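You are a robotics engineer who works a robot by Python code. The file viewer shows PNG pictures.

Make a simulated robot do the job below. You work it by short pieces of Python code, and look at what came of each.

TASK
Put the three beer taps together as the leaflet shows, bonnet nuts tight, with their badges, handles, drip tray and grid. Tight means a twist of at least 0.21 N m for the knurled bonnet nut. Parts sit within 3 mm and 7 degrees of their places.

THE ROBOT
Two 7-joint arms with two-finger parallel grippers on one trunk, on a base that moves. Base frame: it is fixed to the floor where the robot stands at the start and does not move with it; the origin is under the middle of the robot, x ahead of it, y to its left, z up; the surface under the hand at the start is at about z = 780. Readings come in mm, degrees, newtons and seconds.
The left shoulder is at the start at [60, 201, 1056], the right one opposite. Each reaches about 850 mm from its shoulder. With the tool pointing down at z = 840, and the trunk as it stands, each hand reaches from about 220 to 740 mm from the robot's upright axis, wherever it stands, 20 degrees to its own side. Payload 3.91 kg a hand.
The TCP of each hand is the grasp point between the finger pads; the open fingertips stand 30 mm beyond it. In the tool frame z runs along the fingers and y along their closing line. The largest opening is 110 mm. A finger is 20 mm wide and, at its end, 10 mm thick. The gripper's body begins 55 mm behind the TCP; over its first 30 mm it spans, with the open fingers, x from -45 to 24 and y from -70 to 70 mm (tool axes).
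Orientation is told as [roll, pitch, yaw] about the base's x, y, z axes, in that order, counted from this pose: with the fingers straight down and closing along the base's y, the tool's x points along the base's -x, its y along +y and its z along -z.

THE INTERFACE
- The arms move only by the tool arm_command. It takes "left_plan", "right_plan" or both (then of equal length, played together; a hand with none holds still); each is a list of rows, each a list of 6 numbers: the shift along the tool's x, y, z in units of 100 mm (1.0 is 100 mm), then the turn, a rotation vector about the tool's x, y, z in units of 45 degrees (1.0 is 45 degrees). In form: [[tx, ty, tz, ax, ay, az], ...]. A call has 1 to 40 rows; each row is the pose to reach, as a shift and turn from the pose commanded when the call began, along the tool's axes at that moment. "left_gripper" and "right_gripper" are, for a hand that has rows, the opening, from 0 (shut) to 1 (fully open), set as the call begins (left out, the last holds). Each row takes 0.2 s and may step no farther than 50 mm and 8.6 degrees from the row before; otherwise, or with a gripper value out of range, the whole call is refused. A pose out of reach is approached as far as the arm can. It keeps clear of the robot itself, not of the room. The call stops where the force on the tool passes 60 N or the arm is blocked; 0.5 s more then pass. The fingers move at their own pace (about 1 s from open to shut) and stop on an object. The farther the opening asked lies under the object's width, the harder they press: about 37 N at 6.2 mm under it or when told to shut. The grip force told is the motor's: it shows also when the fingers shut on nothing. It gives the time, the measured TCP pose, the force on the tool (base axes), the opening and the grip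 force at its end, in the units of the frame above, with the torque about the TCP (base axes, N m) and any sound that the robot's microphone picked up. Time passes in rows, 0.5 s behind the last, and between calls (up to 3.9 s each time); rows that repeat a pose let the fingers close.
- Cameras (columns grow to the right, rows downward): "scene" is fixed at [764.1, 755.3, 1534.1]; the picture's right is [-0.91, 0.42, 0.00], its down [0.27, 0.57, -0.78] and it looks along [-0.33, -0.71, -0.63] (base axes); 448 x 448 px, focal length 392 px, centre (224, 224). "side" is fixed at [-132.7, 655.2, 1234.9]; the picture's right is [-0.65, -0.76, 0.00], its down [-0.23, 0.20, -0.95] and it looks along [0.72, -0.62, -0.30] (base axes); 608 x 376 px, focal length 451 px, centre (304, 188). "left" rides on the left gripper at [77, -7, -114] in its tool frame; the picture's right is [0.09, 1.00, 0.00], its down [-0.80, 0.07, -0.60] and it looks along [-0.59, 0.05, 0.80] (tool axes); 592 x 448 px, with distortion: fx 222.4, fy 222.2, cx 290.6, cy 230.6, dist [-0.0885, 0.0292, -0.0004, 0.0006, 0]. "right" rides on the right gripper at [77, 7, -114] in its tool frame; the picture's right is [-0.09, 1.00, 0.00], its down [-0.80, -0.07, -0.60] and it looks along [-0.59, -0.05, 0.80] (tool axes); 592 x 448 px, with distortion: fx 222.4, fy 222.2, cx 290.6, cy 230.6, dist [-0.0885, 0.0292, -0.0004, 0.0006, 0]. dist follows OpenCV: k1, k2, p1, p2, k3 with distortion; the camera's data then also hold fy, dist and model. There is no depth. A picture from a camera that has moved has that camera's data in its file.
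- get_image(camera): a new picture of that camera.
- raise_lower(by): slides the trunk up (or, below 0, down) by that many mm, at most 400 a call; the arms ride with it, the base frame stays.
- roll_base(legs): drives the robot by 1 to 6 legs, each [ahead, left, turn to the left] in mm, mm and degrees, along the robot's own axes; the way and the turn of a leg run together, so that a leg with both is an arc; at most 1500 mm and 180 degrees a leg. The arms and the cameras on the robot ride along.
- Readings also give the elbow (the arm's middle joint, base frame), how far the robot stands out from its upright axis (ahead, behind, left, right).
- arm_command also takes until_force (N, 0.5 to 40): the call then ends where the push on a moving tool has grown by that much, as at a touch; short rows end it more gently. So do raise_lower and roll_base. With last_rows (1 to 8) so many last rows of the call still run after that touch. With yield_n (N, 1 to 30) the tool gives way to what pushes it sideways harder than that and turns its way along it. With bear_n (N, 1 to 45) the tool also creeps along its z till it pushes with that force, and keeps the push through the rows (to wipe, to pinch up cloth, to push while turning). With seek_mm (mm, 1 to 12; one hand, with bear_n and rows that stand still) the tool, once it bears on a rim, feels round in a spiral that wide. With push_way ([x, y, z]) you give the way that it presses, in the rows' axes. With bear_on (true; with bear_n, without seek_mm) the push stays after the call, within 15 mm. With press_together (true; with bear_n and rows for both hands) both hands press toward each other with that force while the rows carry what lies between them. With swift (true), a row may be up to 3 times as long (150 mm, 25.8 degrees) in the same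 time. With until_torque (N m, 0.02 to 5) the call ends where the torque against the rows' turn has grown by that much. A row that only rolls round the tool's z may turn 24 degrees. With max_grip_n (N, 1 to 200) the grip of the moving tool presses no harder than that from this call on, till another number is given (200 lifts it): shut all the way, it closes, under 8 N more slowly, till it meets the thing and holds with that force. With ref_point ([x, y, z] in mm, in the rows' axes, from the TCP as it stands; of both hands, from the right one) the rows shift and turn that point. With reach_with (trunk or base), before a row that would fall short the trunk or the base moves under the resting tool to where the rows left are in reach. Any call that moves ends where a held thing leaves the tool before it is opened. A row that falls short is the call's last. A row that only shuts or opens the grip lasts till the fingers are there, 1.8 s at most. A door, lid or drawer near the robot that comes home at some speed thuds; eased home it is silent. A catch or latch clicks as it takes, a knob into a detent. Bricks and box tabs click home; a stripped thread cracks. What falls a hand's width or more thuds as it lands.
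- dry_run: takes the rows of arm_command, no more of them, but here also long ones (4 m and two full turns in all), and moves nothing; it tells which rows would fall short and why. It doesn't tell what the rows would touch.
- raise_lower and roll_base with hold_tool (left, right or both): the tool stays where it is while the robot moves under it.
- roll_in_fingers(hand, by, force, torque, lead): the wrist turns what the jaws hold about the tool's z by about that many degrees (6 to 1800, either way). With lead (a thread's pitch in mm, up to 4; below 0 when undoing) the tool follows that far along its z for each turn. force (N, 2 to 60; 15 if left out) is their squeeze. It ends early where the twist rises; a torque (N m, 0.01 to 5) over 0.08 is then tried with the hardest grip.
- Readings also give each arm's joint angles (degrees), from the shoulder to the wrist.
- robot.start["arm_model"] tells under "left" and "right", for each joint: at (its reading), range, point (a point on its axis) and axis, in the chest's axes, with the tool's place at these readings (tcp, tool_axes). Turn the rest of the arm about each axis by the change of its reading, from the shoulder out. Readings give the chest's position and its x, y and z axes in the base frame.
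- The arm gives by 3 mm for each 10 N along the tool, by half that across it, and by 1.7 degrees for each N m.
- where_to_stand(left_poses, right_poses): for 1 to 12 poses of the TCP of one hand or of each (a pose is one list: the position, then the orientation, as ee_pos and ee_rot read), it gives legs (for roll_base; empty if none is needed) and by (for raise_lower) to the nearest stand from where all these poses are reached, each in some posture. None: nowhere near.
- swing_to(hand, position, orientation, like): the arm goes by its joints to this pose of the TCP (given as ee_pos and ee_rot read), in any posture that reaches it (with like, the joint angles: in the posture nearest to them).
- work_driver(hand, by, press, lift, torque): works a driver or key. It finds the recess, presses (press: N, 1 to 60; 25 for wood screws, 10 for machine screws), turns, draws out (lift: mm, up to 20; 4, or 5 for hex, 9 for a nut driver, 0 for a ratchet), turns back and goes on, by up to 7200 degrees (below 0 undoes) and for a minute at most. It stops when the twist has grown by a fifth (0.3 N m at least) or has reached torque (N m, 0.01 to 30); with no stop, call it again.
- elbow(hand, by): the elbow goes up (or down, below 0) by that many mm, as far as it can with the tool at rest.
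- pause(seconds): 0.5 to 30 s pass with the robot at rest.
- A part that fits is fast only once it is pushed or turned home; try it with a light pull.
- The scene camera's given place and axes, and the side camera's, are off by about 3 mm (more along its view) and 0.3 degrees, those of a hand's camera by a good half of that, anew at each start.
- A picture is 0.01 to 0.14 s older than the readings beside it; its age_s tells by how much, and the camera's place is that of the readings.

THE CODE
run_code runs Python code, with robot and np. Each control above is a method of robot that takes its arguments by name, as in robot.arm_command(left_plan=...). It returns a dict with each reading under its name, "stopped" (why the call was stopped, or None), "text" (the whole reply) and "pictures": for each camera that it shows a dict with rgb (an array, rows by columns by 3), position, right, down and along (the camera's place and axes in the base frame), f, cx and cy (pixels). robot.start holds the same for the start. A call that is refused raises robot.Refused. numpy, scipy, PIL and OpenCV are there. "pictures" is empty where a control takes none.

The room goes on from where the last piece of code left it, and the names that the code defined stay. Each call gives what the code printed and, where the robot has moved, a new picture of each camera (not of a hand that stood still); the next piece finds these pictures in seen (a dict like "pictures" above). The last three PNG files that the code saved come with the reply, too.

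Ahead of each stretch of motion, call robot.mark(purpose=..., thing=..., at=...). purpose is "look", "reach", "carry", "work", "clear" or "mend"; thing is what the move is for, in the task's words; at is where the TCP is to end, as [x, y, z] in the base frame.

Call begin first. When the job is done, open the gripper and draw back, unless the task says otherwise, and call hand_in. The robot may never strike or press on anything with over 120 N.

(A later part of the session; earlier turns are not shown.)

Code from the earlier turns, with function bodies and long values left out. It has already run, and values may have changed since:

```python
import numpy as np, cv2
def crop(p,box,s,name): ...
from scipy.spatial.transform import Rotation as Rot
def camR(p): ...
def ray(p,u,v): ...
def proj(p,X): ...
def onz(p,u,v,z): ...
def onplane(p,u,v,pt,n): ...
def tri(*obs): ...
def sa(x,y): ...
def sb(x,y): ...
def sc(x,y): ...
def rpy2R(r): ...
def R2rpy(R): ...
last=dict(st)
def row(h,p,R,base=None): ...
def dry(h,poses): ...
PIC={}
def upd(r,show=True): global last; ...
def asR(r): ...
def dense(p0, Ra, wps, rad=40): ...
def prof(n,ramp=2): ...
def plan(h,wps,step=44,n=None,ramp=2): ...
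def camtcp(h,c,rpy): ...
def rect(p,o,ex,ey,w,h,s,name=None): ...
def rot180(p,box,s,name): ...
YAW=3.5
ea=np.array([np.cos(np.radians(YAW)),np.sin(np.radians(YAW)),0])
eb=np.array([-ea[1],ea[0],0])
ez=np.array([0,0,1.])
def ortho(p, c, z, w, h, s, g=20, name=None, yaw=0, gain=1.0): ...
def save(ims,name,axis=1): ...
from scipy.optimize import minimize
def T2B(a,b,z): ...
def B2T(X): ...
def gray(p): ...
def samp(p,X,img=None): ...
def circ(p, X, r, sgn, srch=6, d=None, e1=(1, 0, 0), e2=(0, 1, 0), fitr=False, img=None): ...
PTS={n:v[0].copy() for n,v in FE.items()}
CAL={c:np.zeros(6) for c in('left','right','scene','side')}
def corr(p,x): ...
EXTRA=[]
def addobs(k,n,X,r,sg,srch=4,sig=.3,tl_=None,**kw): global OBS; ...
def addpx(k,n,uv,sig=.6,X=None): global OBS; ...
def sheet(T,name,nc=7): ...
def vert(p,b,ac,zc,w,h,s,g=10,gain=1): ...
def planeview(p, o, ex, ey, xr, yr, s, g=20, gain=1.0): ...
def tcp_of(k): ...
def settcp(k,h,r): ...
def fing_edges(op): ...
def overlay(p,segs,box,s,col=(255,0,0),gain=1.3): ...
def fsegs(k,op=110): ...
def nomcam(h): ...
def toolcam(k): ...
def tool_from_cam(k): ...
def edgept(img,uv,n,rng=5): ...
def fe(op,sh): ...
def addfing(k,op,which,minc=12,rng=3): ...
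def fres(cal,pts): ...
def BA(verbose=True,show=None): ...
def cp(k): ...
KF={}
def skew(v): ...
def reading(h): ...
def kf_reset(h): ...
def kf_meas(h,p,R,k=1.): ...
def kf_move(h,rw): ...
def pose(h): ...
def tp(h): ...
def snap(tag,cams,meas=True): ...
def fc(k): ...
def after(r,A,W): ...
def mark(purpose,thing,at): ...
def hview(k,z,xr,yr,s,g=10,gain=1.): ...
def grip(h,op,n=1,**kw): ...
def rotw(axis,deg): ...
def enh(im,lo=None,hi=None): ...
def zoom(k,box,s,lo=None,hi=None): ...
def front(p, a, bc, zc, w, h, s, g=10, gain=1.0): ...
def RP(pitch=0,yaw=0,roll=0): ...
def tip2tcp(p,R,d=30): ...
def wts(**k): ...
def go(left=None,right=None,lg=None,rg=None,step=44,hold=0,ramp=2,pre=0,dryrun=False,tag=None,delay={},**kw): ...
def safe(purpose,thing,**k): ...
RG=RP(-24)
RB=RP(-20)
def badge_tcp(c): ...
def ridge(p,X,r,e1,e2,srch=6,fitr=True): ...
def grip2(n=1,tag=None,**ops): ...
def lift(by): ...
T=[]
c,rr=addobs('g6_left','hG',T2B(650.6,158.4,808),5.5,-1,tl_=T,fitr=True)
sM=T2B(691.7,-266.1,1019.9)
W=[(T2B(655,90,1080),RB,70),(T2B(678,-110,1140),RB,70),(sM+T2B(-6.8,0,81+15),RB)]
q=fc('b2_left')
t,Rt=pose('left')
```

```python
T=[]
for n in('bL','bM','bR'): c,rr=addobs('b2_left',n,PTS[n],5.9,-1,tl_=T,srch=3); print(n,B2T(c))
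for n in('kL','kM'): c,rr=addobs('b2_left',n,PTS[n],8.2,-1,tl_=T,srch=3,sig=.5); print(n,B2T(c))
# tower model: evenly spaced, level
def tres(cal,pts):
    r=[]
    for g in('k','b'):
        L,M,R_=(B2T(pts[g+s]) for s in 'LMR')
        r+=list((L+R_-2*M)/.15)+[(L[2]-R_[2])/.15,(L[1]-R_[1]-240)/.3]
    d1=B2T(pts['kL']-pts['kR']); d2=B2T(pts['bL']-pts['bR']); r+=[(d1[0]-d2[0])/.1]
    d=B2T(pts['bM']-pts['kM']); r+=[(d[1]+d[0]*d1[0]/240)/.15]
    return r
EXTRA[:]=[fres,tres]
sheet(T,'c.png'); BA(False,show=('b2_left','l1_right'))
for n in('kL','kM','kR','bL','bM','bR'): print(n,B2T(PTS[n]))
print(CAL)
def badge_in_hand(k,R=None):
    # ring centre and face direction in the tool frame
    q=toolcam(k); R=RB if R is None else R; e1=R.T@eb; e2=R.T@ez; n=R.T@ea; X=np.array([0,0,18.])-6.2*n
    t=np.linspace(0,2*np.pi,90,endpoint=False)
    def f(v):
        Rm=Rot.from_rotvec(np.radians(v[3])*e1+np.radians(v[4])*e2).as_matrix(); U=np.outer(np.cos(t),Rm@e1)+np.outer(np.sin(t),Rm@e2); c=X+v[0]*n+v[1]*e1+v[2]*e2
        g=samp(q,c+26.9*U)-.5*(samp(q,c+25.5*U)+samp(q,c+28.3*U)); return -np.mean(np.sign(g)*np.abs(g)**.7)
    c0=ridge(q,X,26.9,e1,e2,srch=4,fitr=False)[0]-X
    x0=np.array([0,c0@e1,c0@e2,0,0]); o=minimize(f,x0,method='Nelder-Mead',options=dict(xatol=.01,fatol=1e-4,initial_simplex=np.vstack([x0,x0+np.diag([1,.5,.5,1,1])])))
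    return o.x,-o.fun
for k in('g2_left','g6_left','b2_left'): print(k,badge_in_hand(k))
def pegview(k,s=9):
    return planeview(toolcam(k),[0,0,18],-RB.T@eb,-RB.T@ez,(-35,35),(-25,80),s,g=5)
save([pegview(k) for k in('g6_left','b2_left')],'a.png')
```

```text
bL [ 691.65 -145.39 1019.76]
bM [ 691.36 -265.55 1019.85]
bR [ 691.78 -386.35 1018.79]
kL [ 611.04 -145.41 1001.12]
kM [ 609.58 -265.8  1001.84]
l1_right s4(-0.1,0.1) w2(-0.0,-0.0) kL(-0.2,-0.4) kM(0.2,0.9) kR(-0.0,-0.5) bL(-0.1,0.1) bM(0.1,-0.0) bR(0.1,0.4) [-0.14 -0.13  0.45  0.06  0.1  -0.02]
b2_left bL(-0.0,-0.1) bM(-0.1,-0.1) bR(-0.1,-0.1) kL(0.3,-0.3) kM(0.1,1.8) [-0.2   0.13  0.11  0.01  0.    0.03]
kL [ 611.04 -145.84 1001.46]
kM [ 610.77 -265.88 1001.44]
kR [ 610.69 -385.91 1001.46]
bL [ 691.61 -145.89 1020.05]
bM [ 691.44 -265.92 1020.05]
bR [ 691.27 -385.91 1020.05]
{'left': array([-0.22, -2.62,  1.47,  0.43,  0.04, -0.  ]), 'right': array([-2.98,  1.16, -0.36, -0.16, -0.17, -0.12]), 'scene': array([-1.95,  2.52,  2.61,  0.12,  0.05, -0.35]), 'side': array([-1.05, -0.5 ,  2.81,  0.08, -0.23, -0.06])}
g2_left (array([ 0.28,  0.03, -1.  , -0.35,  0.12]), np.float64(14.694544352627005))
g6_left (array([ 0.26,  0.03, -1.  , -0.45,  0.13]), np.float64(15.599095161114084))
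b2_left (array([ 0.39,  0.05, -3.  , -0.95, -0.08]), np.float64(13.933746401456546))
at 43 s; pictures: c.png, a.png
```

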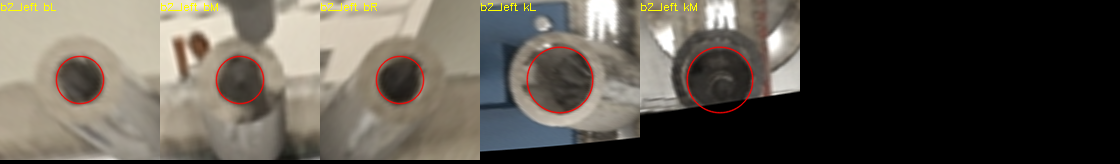

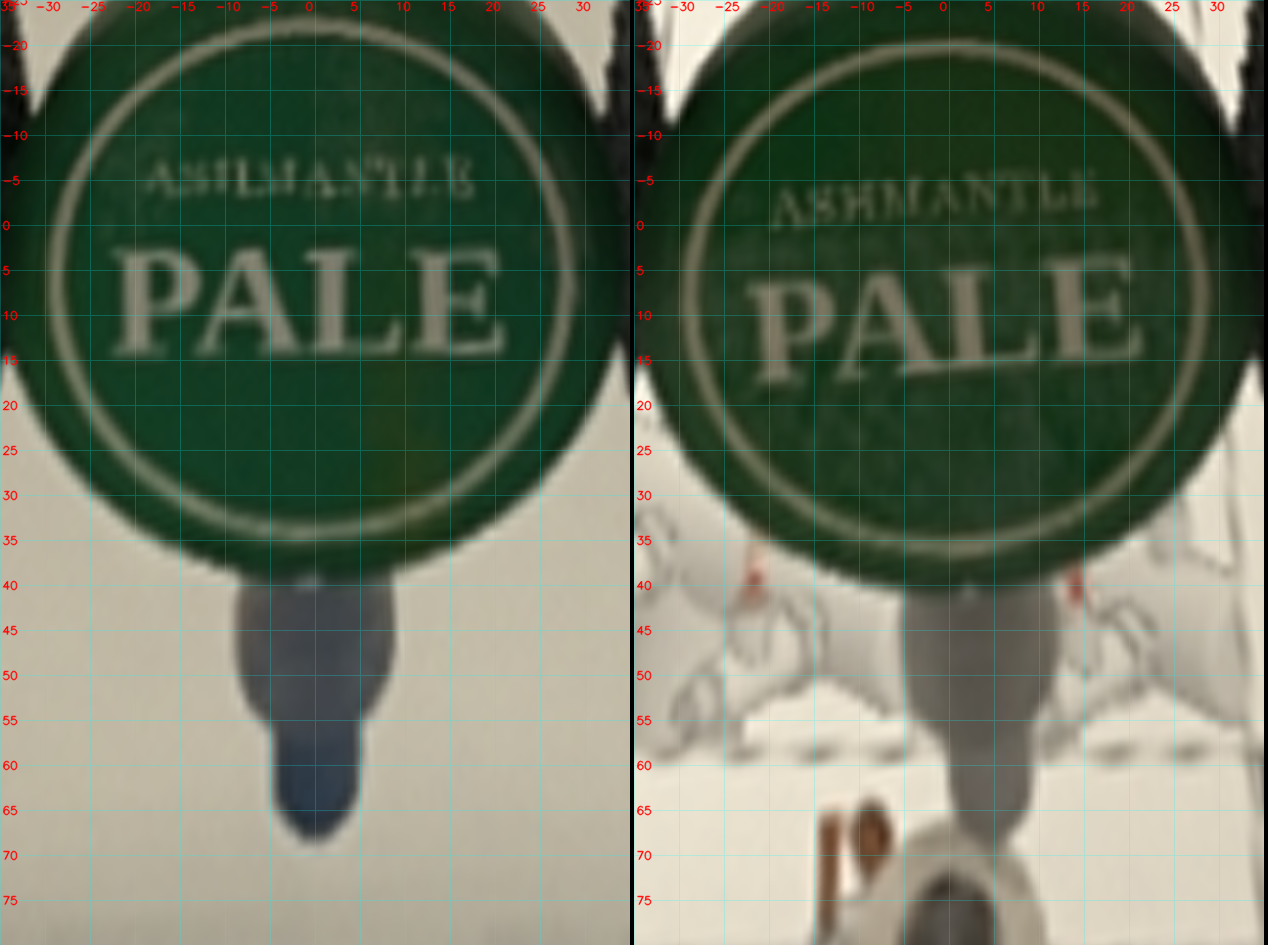

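```python
snap('b2b',['left'],meas=False); print(badge_in_hand('b2b_left'))
q=fc('b2_left'); t,Rt=pose('left')
c=circ(q,PTS['bM'],5.9,-1,srch=3)[0]; print('socket',B2T(c),'tcp',B2T(t))
tipT=np.array([0,0,18.])+RB.T@T2B(0.55+.7,-4.7,-66.0)   # peg tip in the tool frame
print('tip now',B2T(t+Rt@tipT))
Rn=rotw(ea,4.2)@rotw(eb,0.8)@Rt
tg=c-Rn@tipT
mark('carry','green badge',tg-ez*18)
go(left=[(tg+ez*5,Rn,2),(tg-ez*21,Rn)],step=5,ramp=2,until_force=8,tag='b3')
print('seat expected',B2T(tg-ez*18))
snap('b3',['scene','side'])
save([zoom('b3_left',(230,110,360,260),5),zoom('b3_side',(310,70,390,160),8)],'a.png')
```

```text
(array([ 0.37,  0.05, -2.98, -0.99, -0.1 ]), np.float64(13.709279470889417))
socket [ 690.74 -265.75 1020.05] tcp [ 685.82 -265.81 1116.35]
tip now [ 693.13 -270.53 1033.43]
t=45.6 stop=None
  left [699.1, -225.5, 1084.8] [4.7, -19.1, 2.0] F [0.3, 4.1, 5.2] T [0.21, 0.06, -0.01] open 66.1 36.3 q [-45.1, 67.9, -9.5, 45.3, -24.1, 70.4, 49.4]
  | left joints allow a turn about the tool's z of: [230.0, -140.0] | heard: snap
   est left [ 684.59 -267.12 1082.19] [  4.42 -19.08   2.12]
seat expected [ 684.59 -267.12 1085.19]
at 46 s; pictures: scene, left, side, a.png
```

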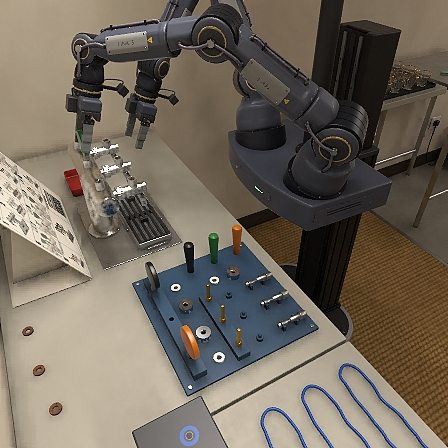

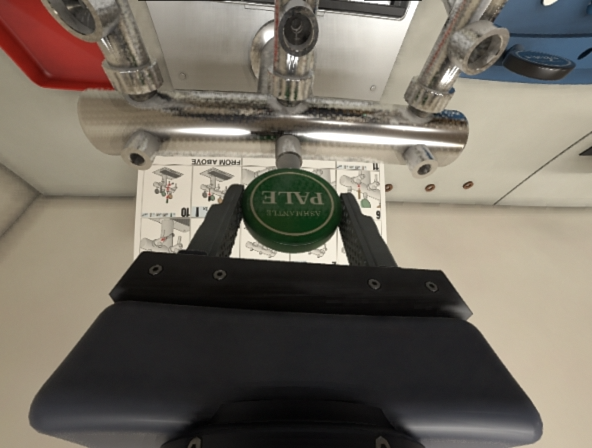

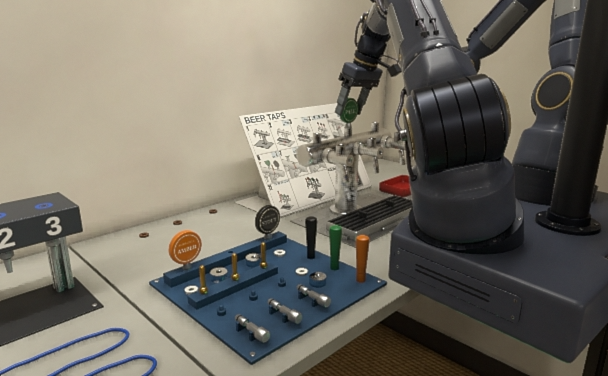

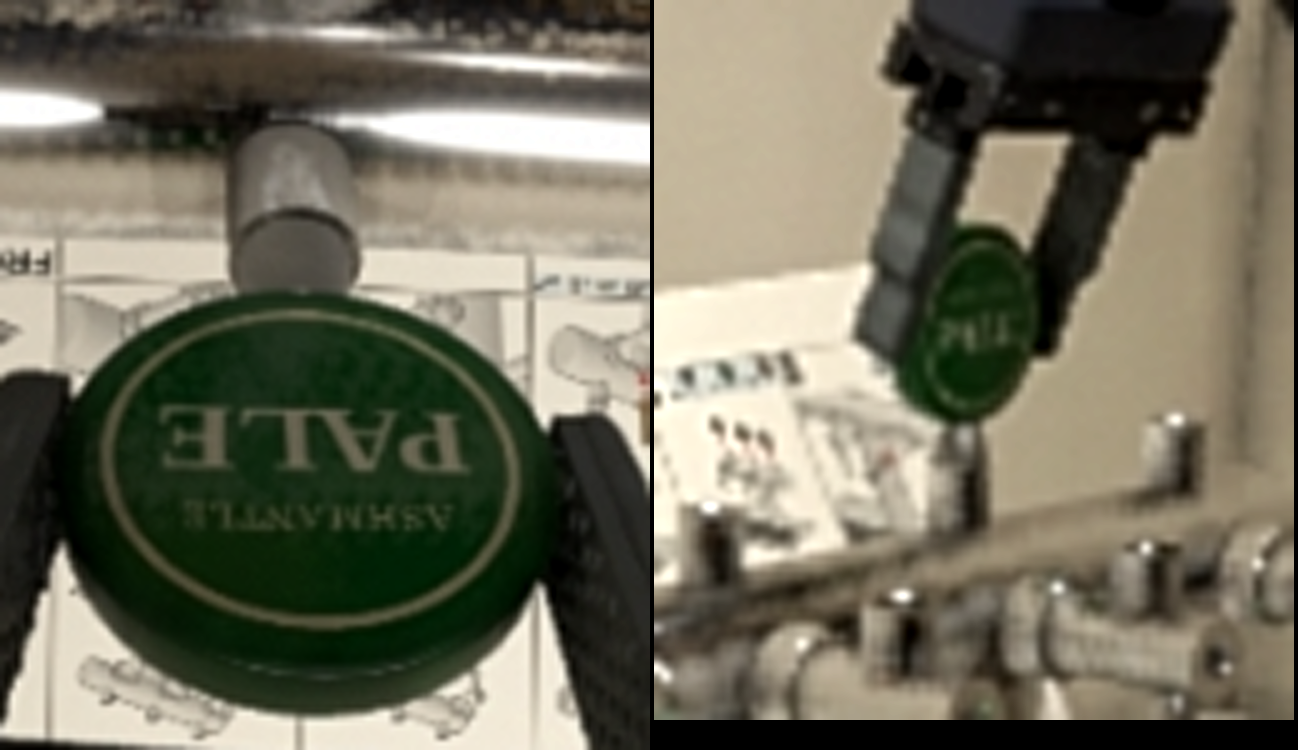

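```python
cO=T2B(650.8,263.8,854.2); cK=T2B(650.8,53.6,854.0)
t,Rt=pose('left')
Lw=[(t-ea*42+ez*32,RB,25),(T2B(625,20,1110),RB,100),(T2B(615,255,975),RB,40),(badge_tcp(cO)-RB[:,2]*55,RB)]
Rw=[(T2B(505,-130,1005),RB,80),(T2B(570,45,985),RB,40),(badge_tcp(cK)-RB[:,2]*55,RB)]
safe('reach','orange and black badges',left=Lw,right=Rw,lg=86,pre=2,delay={'right':5},tag='b4')
for k,X in(('b4_left',cO),('b4_right',cK)):
    c,uv,q,rr=ridge(fc(k),X-ea*6.3,26.9,eb,ez,srch=4); print(k,B2T(c),q,rr)
```

```text
19 rows: every row is in reach
t=52.1 stop=None
  left [609.8, 303.1, 919.9] [-0.1, -20.2, 3.5] F [-0.3, 0.4, -0.5] T [0.01, -0.01, -0.03] open 86.1 0.0 q [17.6, 35.3, -9.6, 105.4, -19.2, 13.0, -6.8]
  right [622.0, 93.0, 924.0] [0.0, -20.2, 3.5] F [-0.2, 1.1, -0.3] T [0.02, 0.0, 0.0] open 85.7 0.0 q [-35.5, 71.0, 11.2, 74.8, -57.9, 45.9, 77.8]
  | left joints allow a turn about the tool's z of: [210.0, -250.0] | right joints allow a turn about the tool's z of: [160.0, -250.0]
   innov [ 1.24  1.59 -2.9  -0.08 -0.21 -0.03]
   est left [626.42 264.05 921.65] [ -0.07 -20.05   3.49]
   innov [ 0.61  1.29  1.4   0.01 -0.2   0.  ]
   est right [626.13  53.95 923.39] [  0.06 -20.06   3.47]
b4_left [644.5  263.92 854.41] 11.277041057787432 26.878952380963803
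b4_right [644.5   53.03 853.98] 14.161146002671114 27.009595890549548
at 52 s; pictures: scene, right, left, side
```

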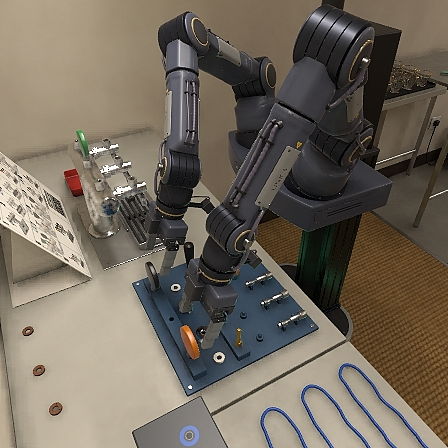

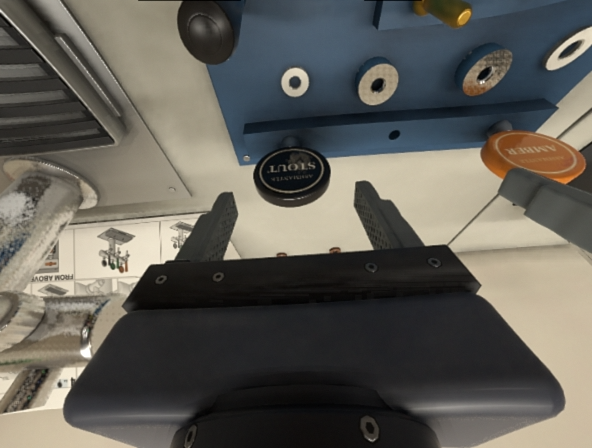

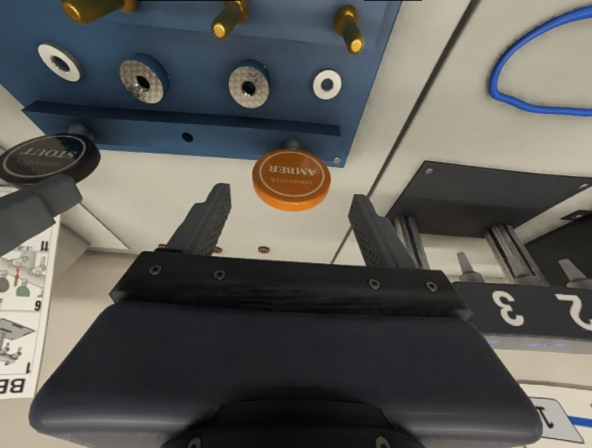

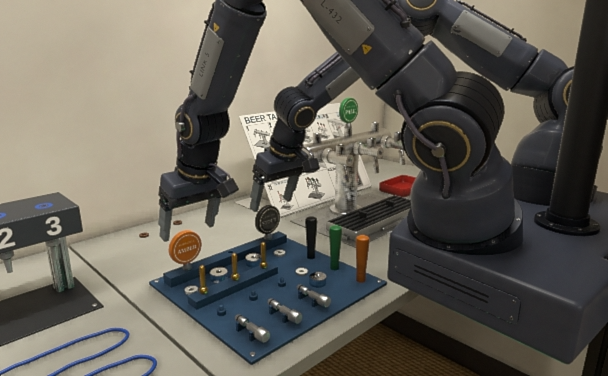

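```python
cO=T2B(650.8,263.9,854.3); cK=T2B(650.8,53.1,854.0)
def badge_tcp(c): return np.array(c)-RB[:,2]*16
safe('reach','orange and black badges',left=[(badge_tcp(cO),RB)],right=[(badge_tcp(cK),RB)],step=22)
grip2(left=0,right=0,tag='b5')
for k in('b5_left','b5_right'): print(k,badge_in_hand(k))
```

```text
4 rows: every row is in reach
t=53.4 stop=None
  left [627.6, 303.5, 869.5] [-0.1, -20.2, 3.5] F [-0.3, -0.1, 0.8] T [0.03, 0.0, -0.03] open 86.1 0.1 q [19.0, 44.4, -9.7, 100.2, -19.0, 8.9, -6.6]
  right [640.2, 94.9, 869.1] [0.0, -20.1, 3.5] F [0.7, 0.1, -0.8] T [0.02, 0.01, 0.0] open 85.7 0.0 q [-34.0, 78.6, 9.0, 69.2, -59.0, 42.4, 77.0]
  | left joints allow a turn about the tool's z of: [210.0, -260.0] | right joints allow a turn about the tool's z of: [160.0, -250.0]
   innov [-0.41  0.7   0.16 -0.08 -0.21 -0.03]
   est left [645.28 264.02 869.37] [ -0.   -20.02   3.5 ]
   innov [-0.68  2.5   0.06  0.01 -0.1   0.  ]
   est right [645.17  53.59 869.1 ] [  0.02 -20.01   3.51]
t=54.7 stop=None
  left [627.6, 303.4, 869.3] [-0.3, -20.0, 3.6] F [0.2, -0.6, -0.1] T [-0.02, 0.01, 0.01] open 66.1 36.7 q [19.5, 44.4, -9.2, 100.0, -19.0, 9.3, -6.8]
  right [639.8, 95.0, 869.2] [-0.2, -20.1, 3.6] F [0.8, -0.2, 0.5] T [0.02, -0.04, -0.03] open 66.2 36.9 q [-34.1, 78.6, 9.0, 69.0, -58.8, 42.7, 76.8]
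  | left joints allow a turn about the tool's z of: [210.0, -260.0] | right joints allow a turn about the tool's z of: [160.0, -250.0]
b5_left (array([0.09, 0.02, 0.4 , 0.04, 0.05]), np.float64(13.631968344692593))
b5_right (array([-0.91, -0.03,  2.01,  0.  ,  0.  ]), np.float64(16.43372598770787))
at 55 s; pictures: scene, right, left, side
```

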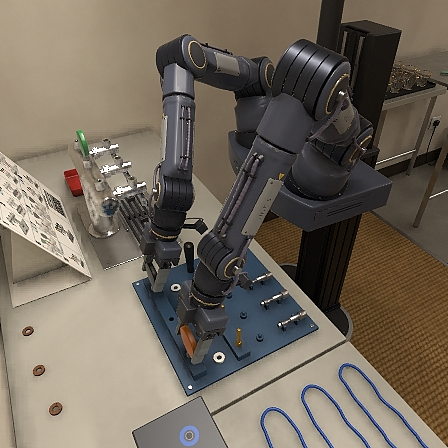

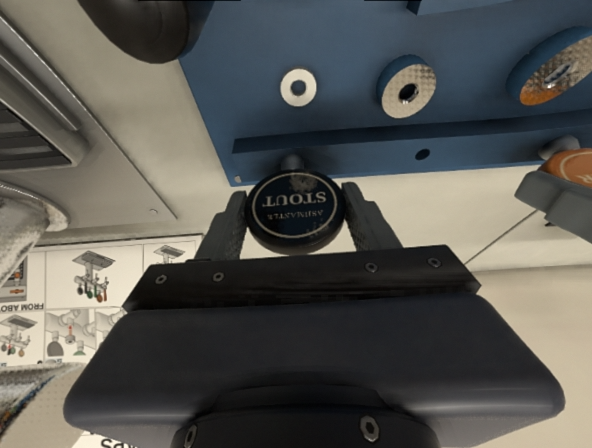

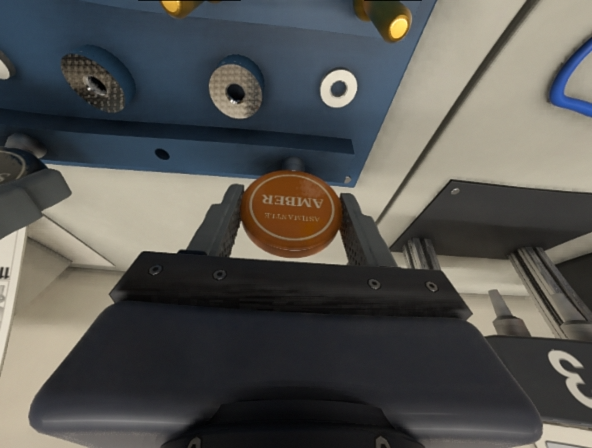

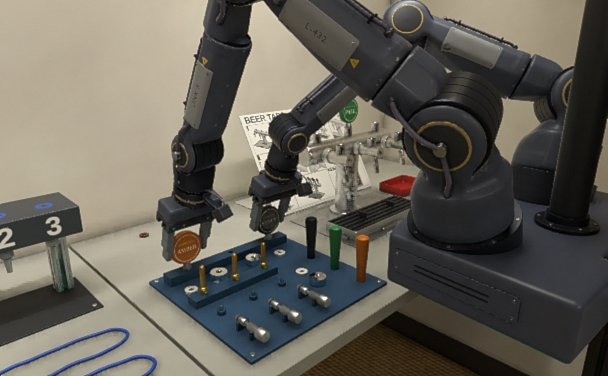

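```python
Lw=[(T2B(645.3,264,935),RB,25),(T2B(650,215,1095),RB,70),(T2B(672,-60,1128),RB,50),(PTS['bL']+T2B(-6.2,0,80+15),RB)]
Rw=[(T2B(645.2,53.6,935),RB,25),(T2B(635,25,1115),RB,70),(T2B(632,-350,1125),RB,50),(PTS['bR']+T2B(-5.2,0,78.5+15),RB)]
safe('carry','black and orange badges',left=Lw,right=Rw,step=40,tag='b6')
for k in('b6_left','b6_right'): print(k,badge_in_hand(k))
save([pegview(k) for k in('b6_left','b6_right')],'a.png')
T=[]
for k,n in(('b6_left','bL'),('b6_right','bR')):
    q=fc(k); c=circ(q,PTS[n],5.9,-1,srch=3)[0]; print('socket',B2T(c),'tcp',B2T(PIC[k]['tcp'][0])); T.append(ortho(q,B2T(c)[:2],1020.05,40,40,10,g=5,yaw=YAW))
save(T,'b.png')
```

```text
20 rows: every row is in reach
t=59.9 stop=None
  left [693.9, -102.6, 1115.7] [-0.1, -19.9, 3.5] F [0.6, -0.2, -0.9] T [0.03, 0.01, -0.03] open 66.1 37.5 q [-36.2, 47.0, -6.8, 71.8, -27.5, 57.4, 45.8]
  right [707.2, -343.0, 1113.2] [-0.1, -20.0, 3.5] F [0.4, -0.7, 0.4] T [0.01, 0.01, -0.01] open 66.2 36.8 q [13.3, 29.3, 18.0, 82.5, -34.3, 53.2, 11.1]
  | left joints allow a turn about the tool's z of: [230.0, -170.0] | right joints allow a turn about the tool's z of: [220.0, -200.0]
   innov [ 0.86  1.18  0.65 -0.1   0.09 -0.03]
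   est left [ 685.72 -145.59 1115.31] [ -0.03 -19.98   3.52]
   innov [-1.15  0.3  -0.35 -0.09 -0.01 -0.03]
   est right [ 685.69 -385.84 1113.5 ] [ -0.01 -20.01   3.48]
b6_left (array([0.09, 0.02, 0.4 , 0.04, 0.03]), np.float64(12.267471709127229))
b6_right (array([-0.85, -0.05,  1.96,  0.01,  0.03]), np.float64(17.34263743920663))
socket [ 690.74 -145.95 1020.05] tcp [ 686.03 -145.38 1115.49]
socket [ 691.3  -385.09 1020.05] tcp [ 685.73 -385.78 1113.87]
at 60 s; pictures: scene, right, left, side, a.png, b.png
```

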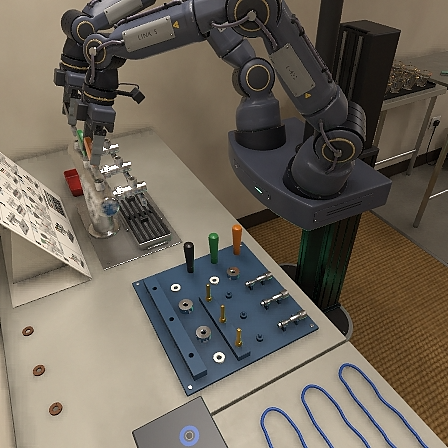

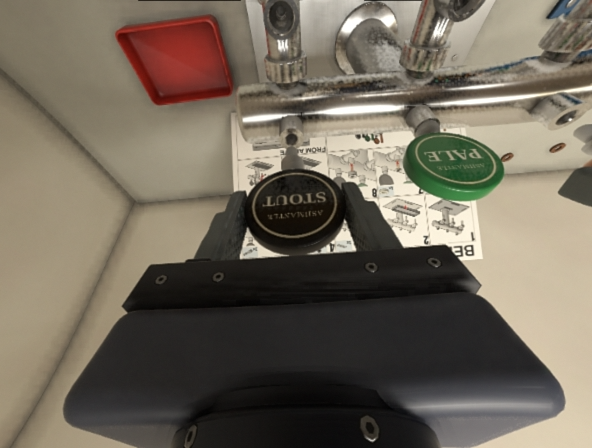

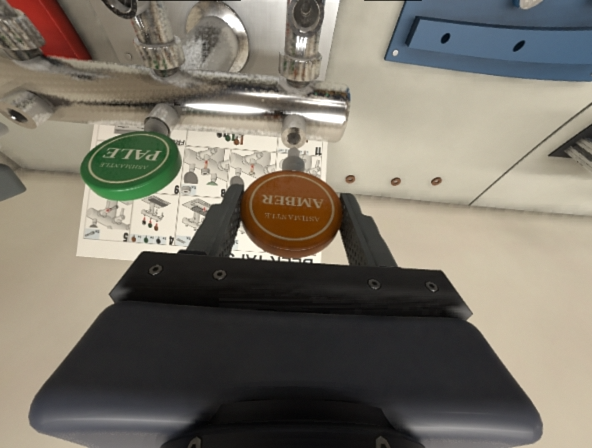

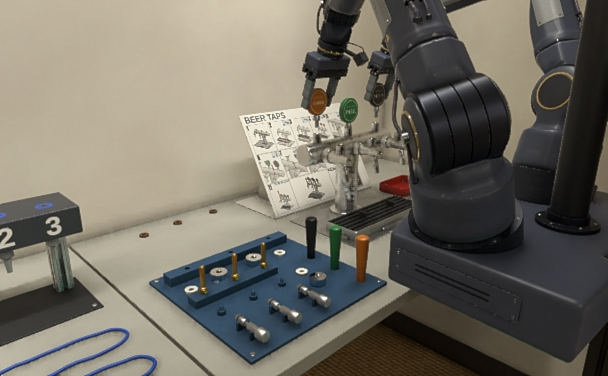

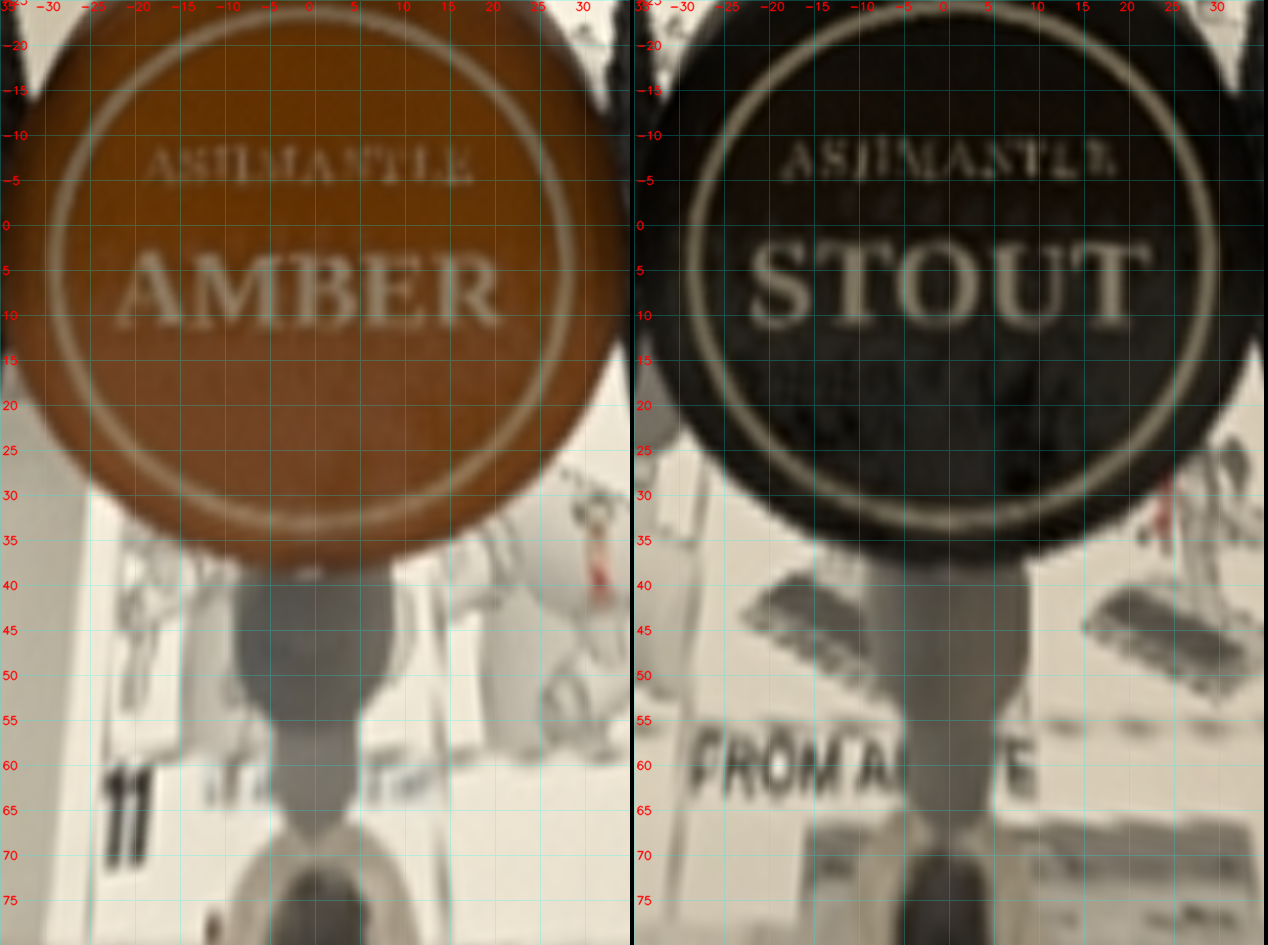

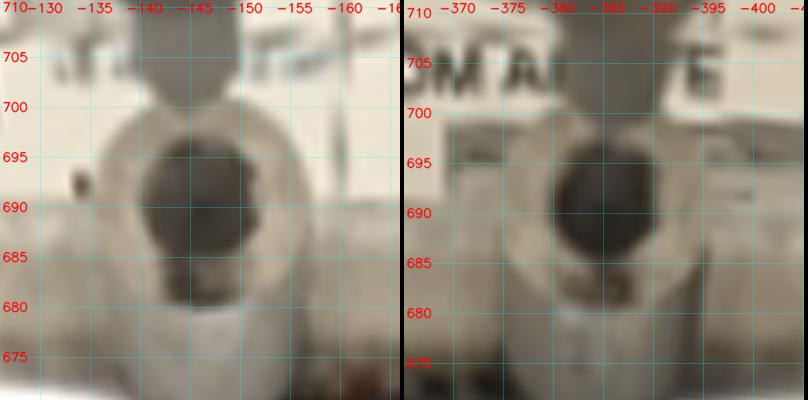

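```python
Ws={}
for h,n in(('left','bL'),('right','bR')):
    k='b6_'+h; v=badge_in_hand(k)[0]; t,Rt=pose(h); c=circ(fc(k),PTS[n],5.9,-1,srch=3)[0]
    tipT=np.array([0,0,18.])+RB.T@T2B(0.2+v[0],v[1],-63.1+v[2]); tg=c-Rt@tipT; print(h,B2T(tg))
    Ws[h]=[(tg+ez*5,Rt,2),(tg-ez*20.5,Rt)]
mark('carry','black and orange badges',Ws['right'][-1][0])
go(**Ws,step=5,ramp=2,until_force=10,tag='b7')
snap('b7',['scene','side'])
save([zoom('b7_left',(240,110,350,260),4.5),zoom('b7_right',(240,110,350,260),4.5),zoom('b7_side',(295,70,400,160),5)],'a.png')
```

```text
left [ 684.35 -145.9  1099.67]
right [ 685.8  -384.99 1098.11]
t=62.3 stop=None
  left [692.9, -104.4, 1082.0] [0.1, -20.1, 3.5] F [2.0, 0.9, 7.0] T [0.09, -0.04, 0.03] open 66.1 37.3 q [-36.1, 49.1, -7.8, 74.9, -28.5, 52.3, 47.9]
  right [706.8, -342.8, 1081.4] [0.0, -20.3, 3.5] F [-3.2, -0.2, 8.4] T [-0.04, 0.01, -0.01] open 66.2 37.0 q [15.2, 31.7, 18.5, 85.4, -37.3, 48.1, 13.4]
  | left joints allow a turn about the tool's z of: [240.0, -170.0] | right joints allow a turn about the tool's z of: [220.0, -200.0] | heard: snap, snap
   est left [ 684.35 -145.9  1079.17] [ -0.05 -19.96   3.54]
   est right [ 685.8  -384.99 1077.61] [ -0.04 -20.     3.51]
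at 62 s; pictures: scene, right, left, side, a.png
```

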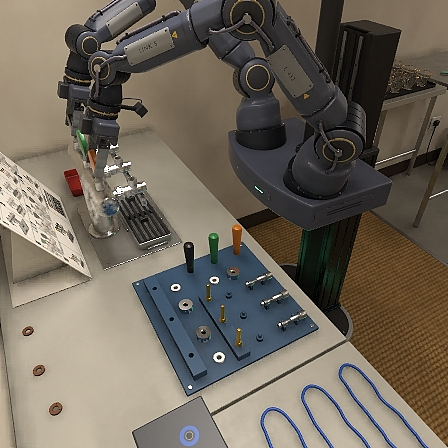

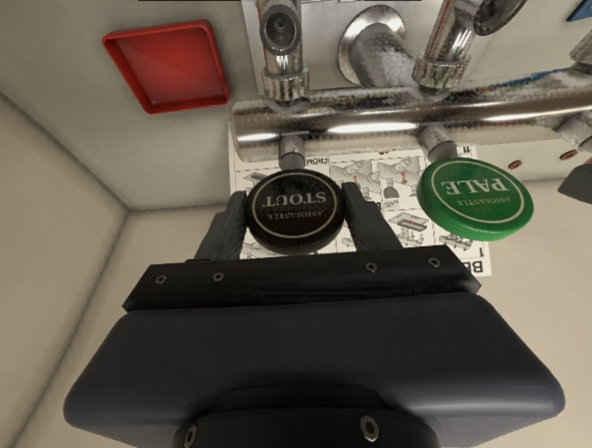

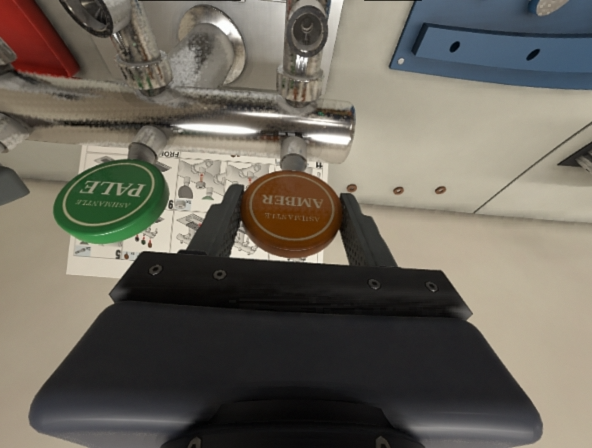

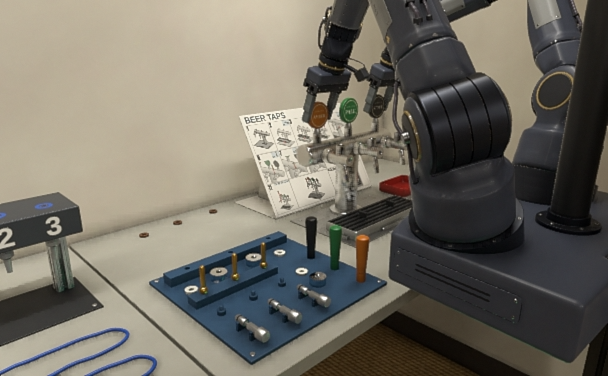

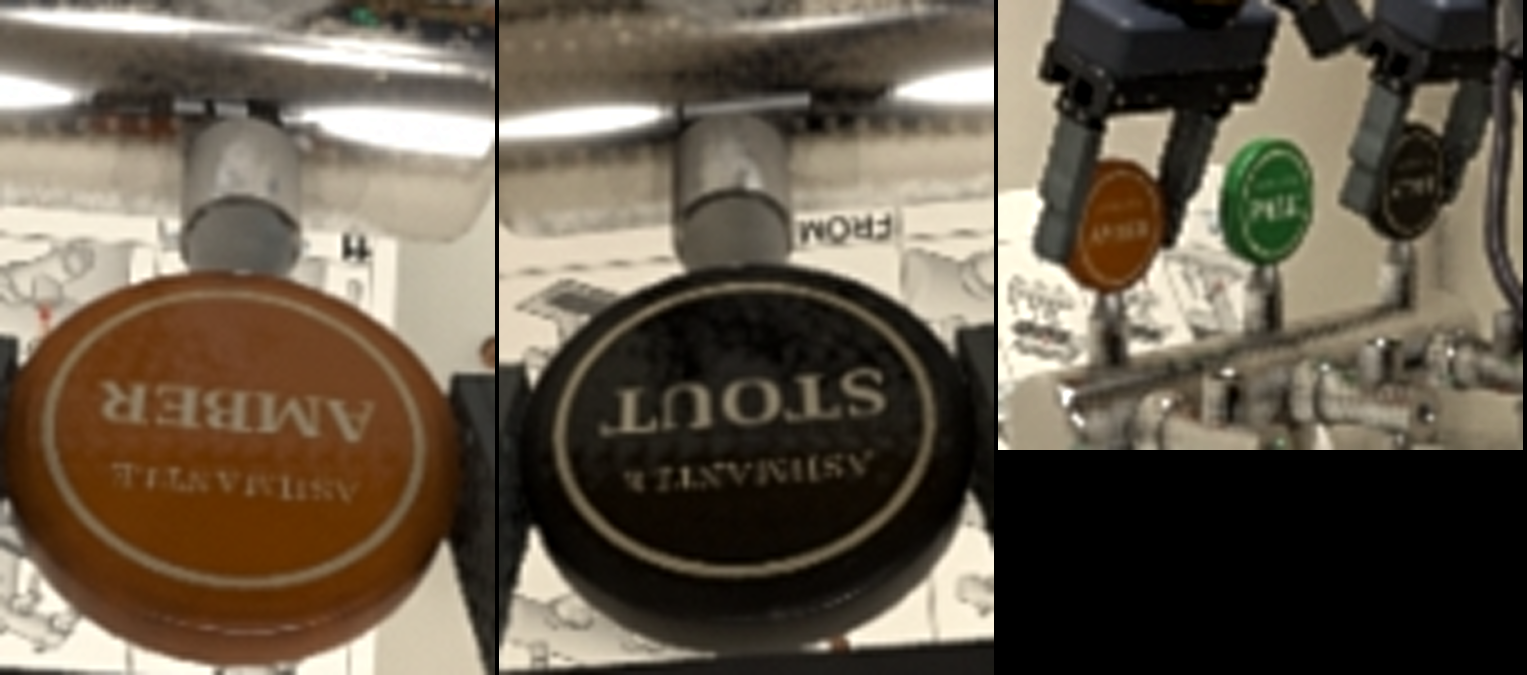

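```python
for h in('left','right'): kf_reset(h); kf_meas(h,*tool_from_cam('b7_'+h))
save([ortho(cp(k),(410,147),805,44,100,6,g=10,yaw=YAW) for k in('b1_left','b1_right','s_left','s_right','b7_scene')],'a.png')
save([planeview(cp(k),T2B(0,b,0),ea,-ez,(360,460),(-830,-775),6,10) for k,b in(('b7_side',147),('b7_side',290))],'b.png')
save([np.concatenate([front(cp(k),553,b,835,40,90,6) for k,b in L],1) for L in((('b7_side',147),('b7_side',219),('b7_side',291),('s_left',219),('s_right',147)),)],'c.png',0)
```

```text
at 62 s; pictures: a.png, b.png, c.png
```

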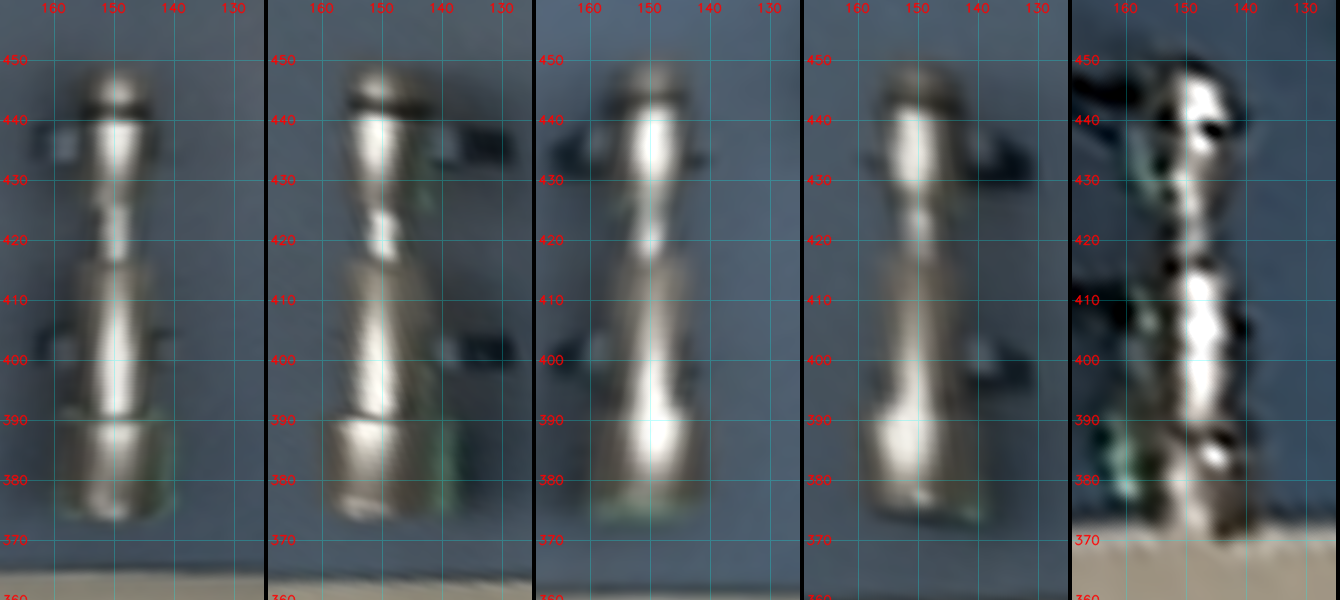

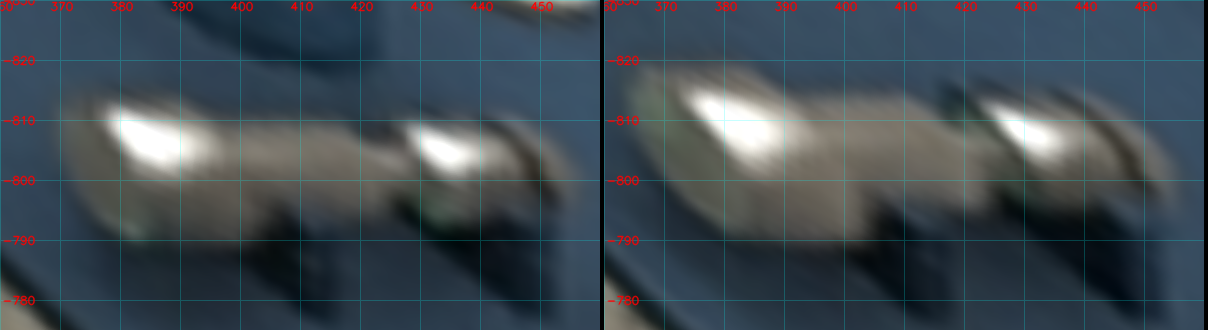

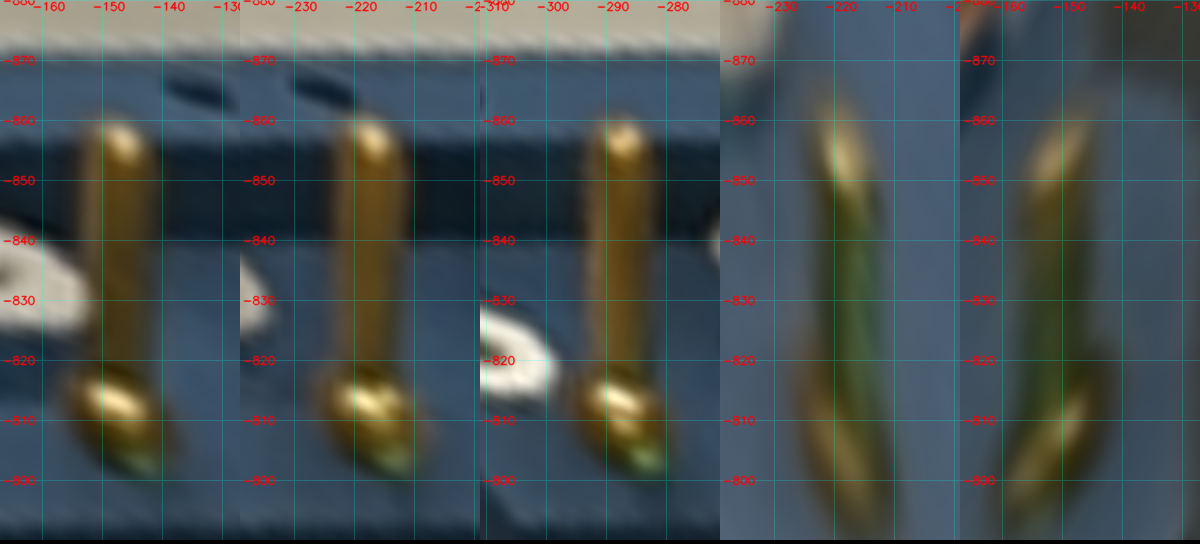

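```python
RV=RP()
tl_,_=pose('left'); tr_,_=pose('right')
Lw=[(tl_-ea*42+ez*32,RB,25),(T2B(590,200,1110),RP(-10),120),(T2B(500,400,1060),RV)]
Rw=[(tr_-ea*42+ez*32,RB,25),(T2B(500,-150,1080),RP(-8),120),(T2B(392,120,975),RV,50),(T2B(377.5,149.3,885),RV)]
go(left=Lw,right=Rw+[(T2B(377.5,149.3,827),RV)],dryrun=True,delay={'right':2})
```

```text
23 rows: right hand would fall short: row 22, 23 (row 22: the arm would meet the robot's body; short by 11.0 mm and 0.0 degrees; the last pose is in reach with the trunk moved by -50.0 mm; with reach_with the robot looks for a place from which the rows are in reach)
at 62 s; pictures: scene, side
```

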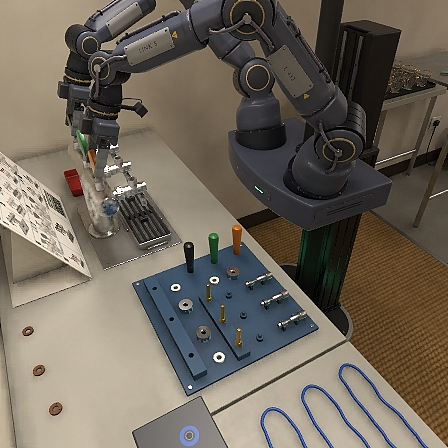

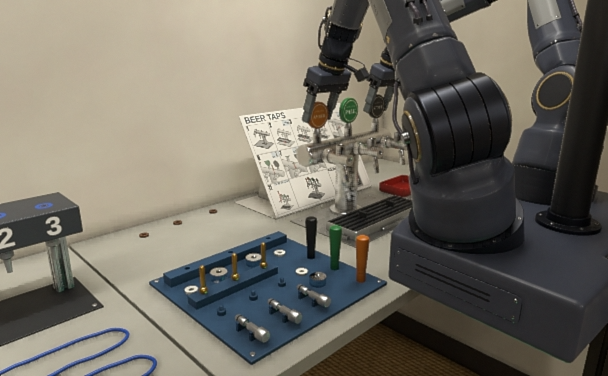

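```python
for pit in(5,8,12):
    R=RP(pit); g=T2B(377,149.3,804)-R[:,2]*23
    go(left=Lw,right=Rw[:2]+[(T2B(405,120,975),R,50),(g+ez*58,R),(g,R)],dryrun=True,delay={'right':2})
```

```text
22 rows: every row is in reach
22 rows: every row is in reach
22 rows: every row is in reach
at 62 s; pictures: scene, side
```

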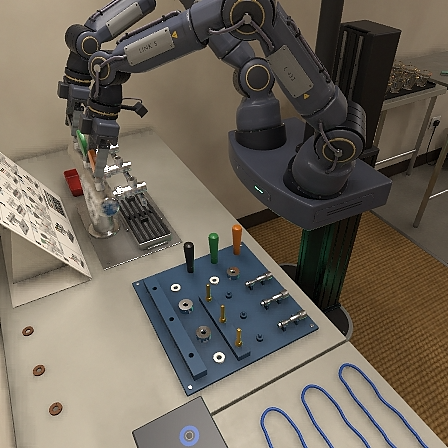

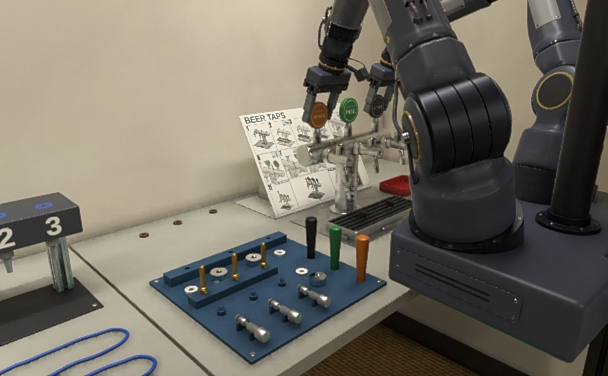

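```python
RPL=RP(7); g=T2B(377,149.3,804)-RPL[:,2]*23
safe('reach','plunger of the right tap',left=Lw,right=Rw[:2]+[(T2B(405,120,975),RPL,50),(g+ez*60,RPL)],lg=80,rg=80,pre=2,delay={'right':2},tag='p1')
save([ortho(fc('p1_right'),(410,185),804,120,110,7,g=10,yaw=YAW)],'a.png')
```

```text
21 rows: every row is in reach
t=68.8 stop=None
  left [474.7, 428.5, 1058.4] [-0.1, 0.0, 3.3] F [0.9, -0.7, -0.2] T [0.03, -0.01, 0.0] open 80.3 0.1 q [19.9, 15.1, -23.2, 95.3, -10.6, 57.6, -34.0]
  right [372.8, 170.3, 887.1] [0.1, 7.2, 3.6] F [1.1, -0.3, -0.3] T [0.02, -0.02, 0.02] open 80.1 0.0 q [-46.5, 78.0, 22.8, 80.1, -35.9, 51.8, 83.3]
  | left joints allow a turn about the tool's z of: [140.0, -260.0] | right joints allow a turn about the tool's z of: [140.0, -270.0]
   innov [ 0.05 -1.28 -1.6  -0.1  -0.01 -0.2 ]
   est left [ 500.03  399.5  1058.75] [-0.1  -0.02  3.48]
   innov [ 2.82 -1.91  0.27  0.09  0.21  0.09]
   est right [381.16 148.68 886.85] [-0.01  7.01  3.45]
at 69 s; pictures: scene, right, left, side, a.png
```

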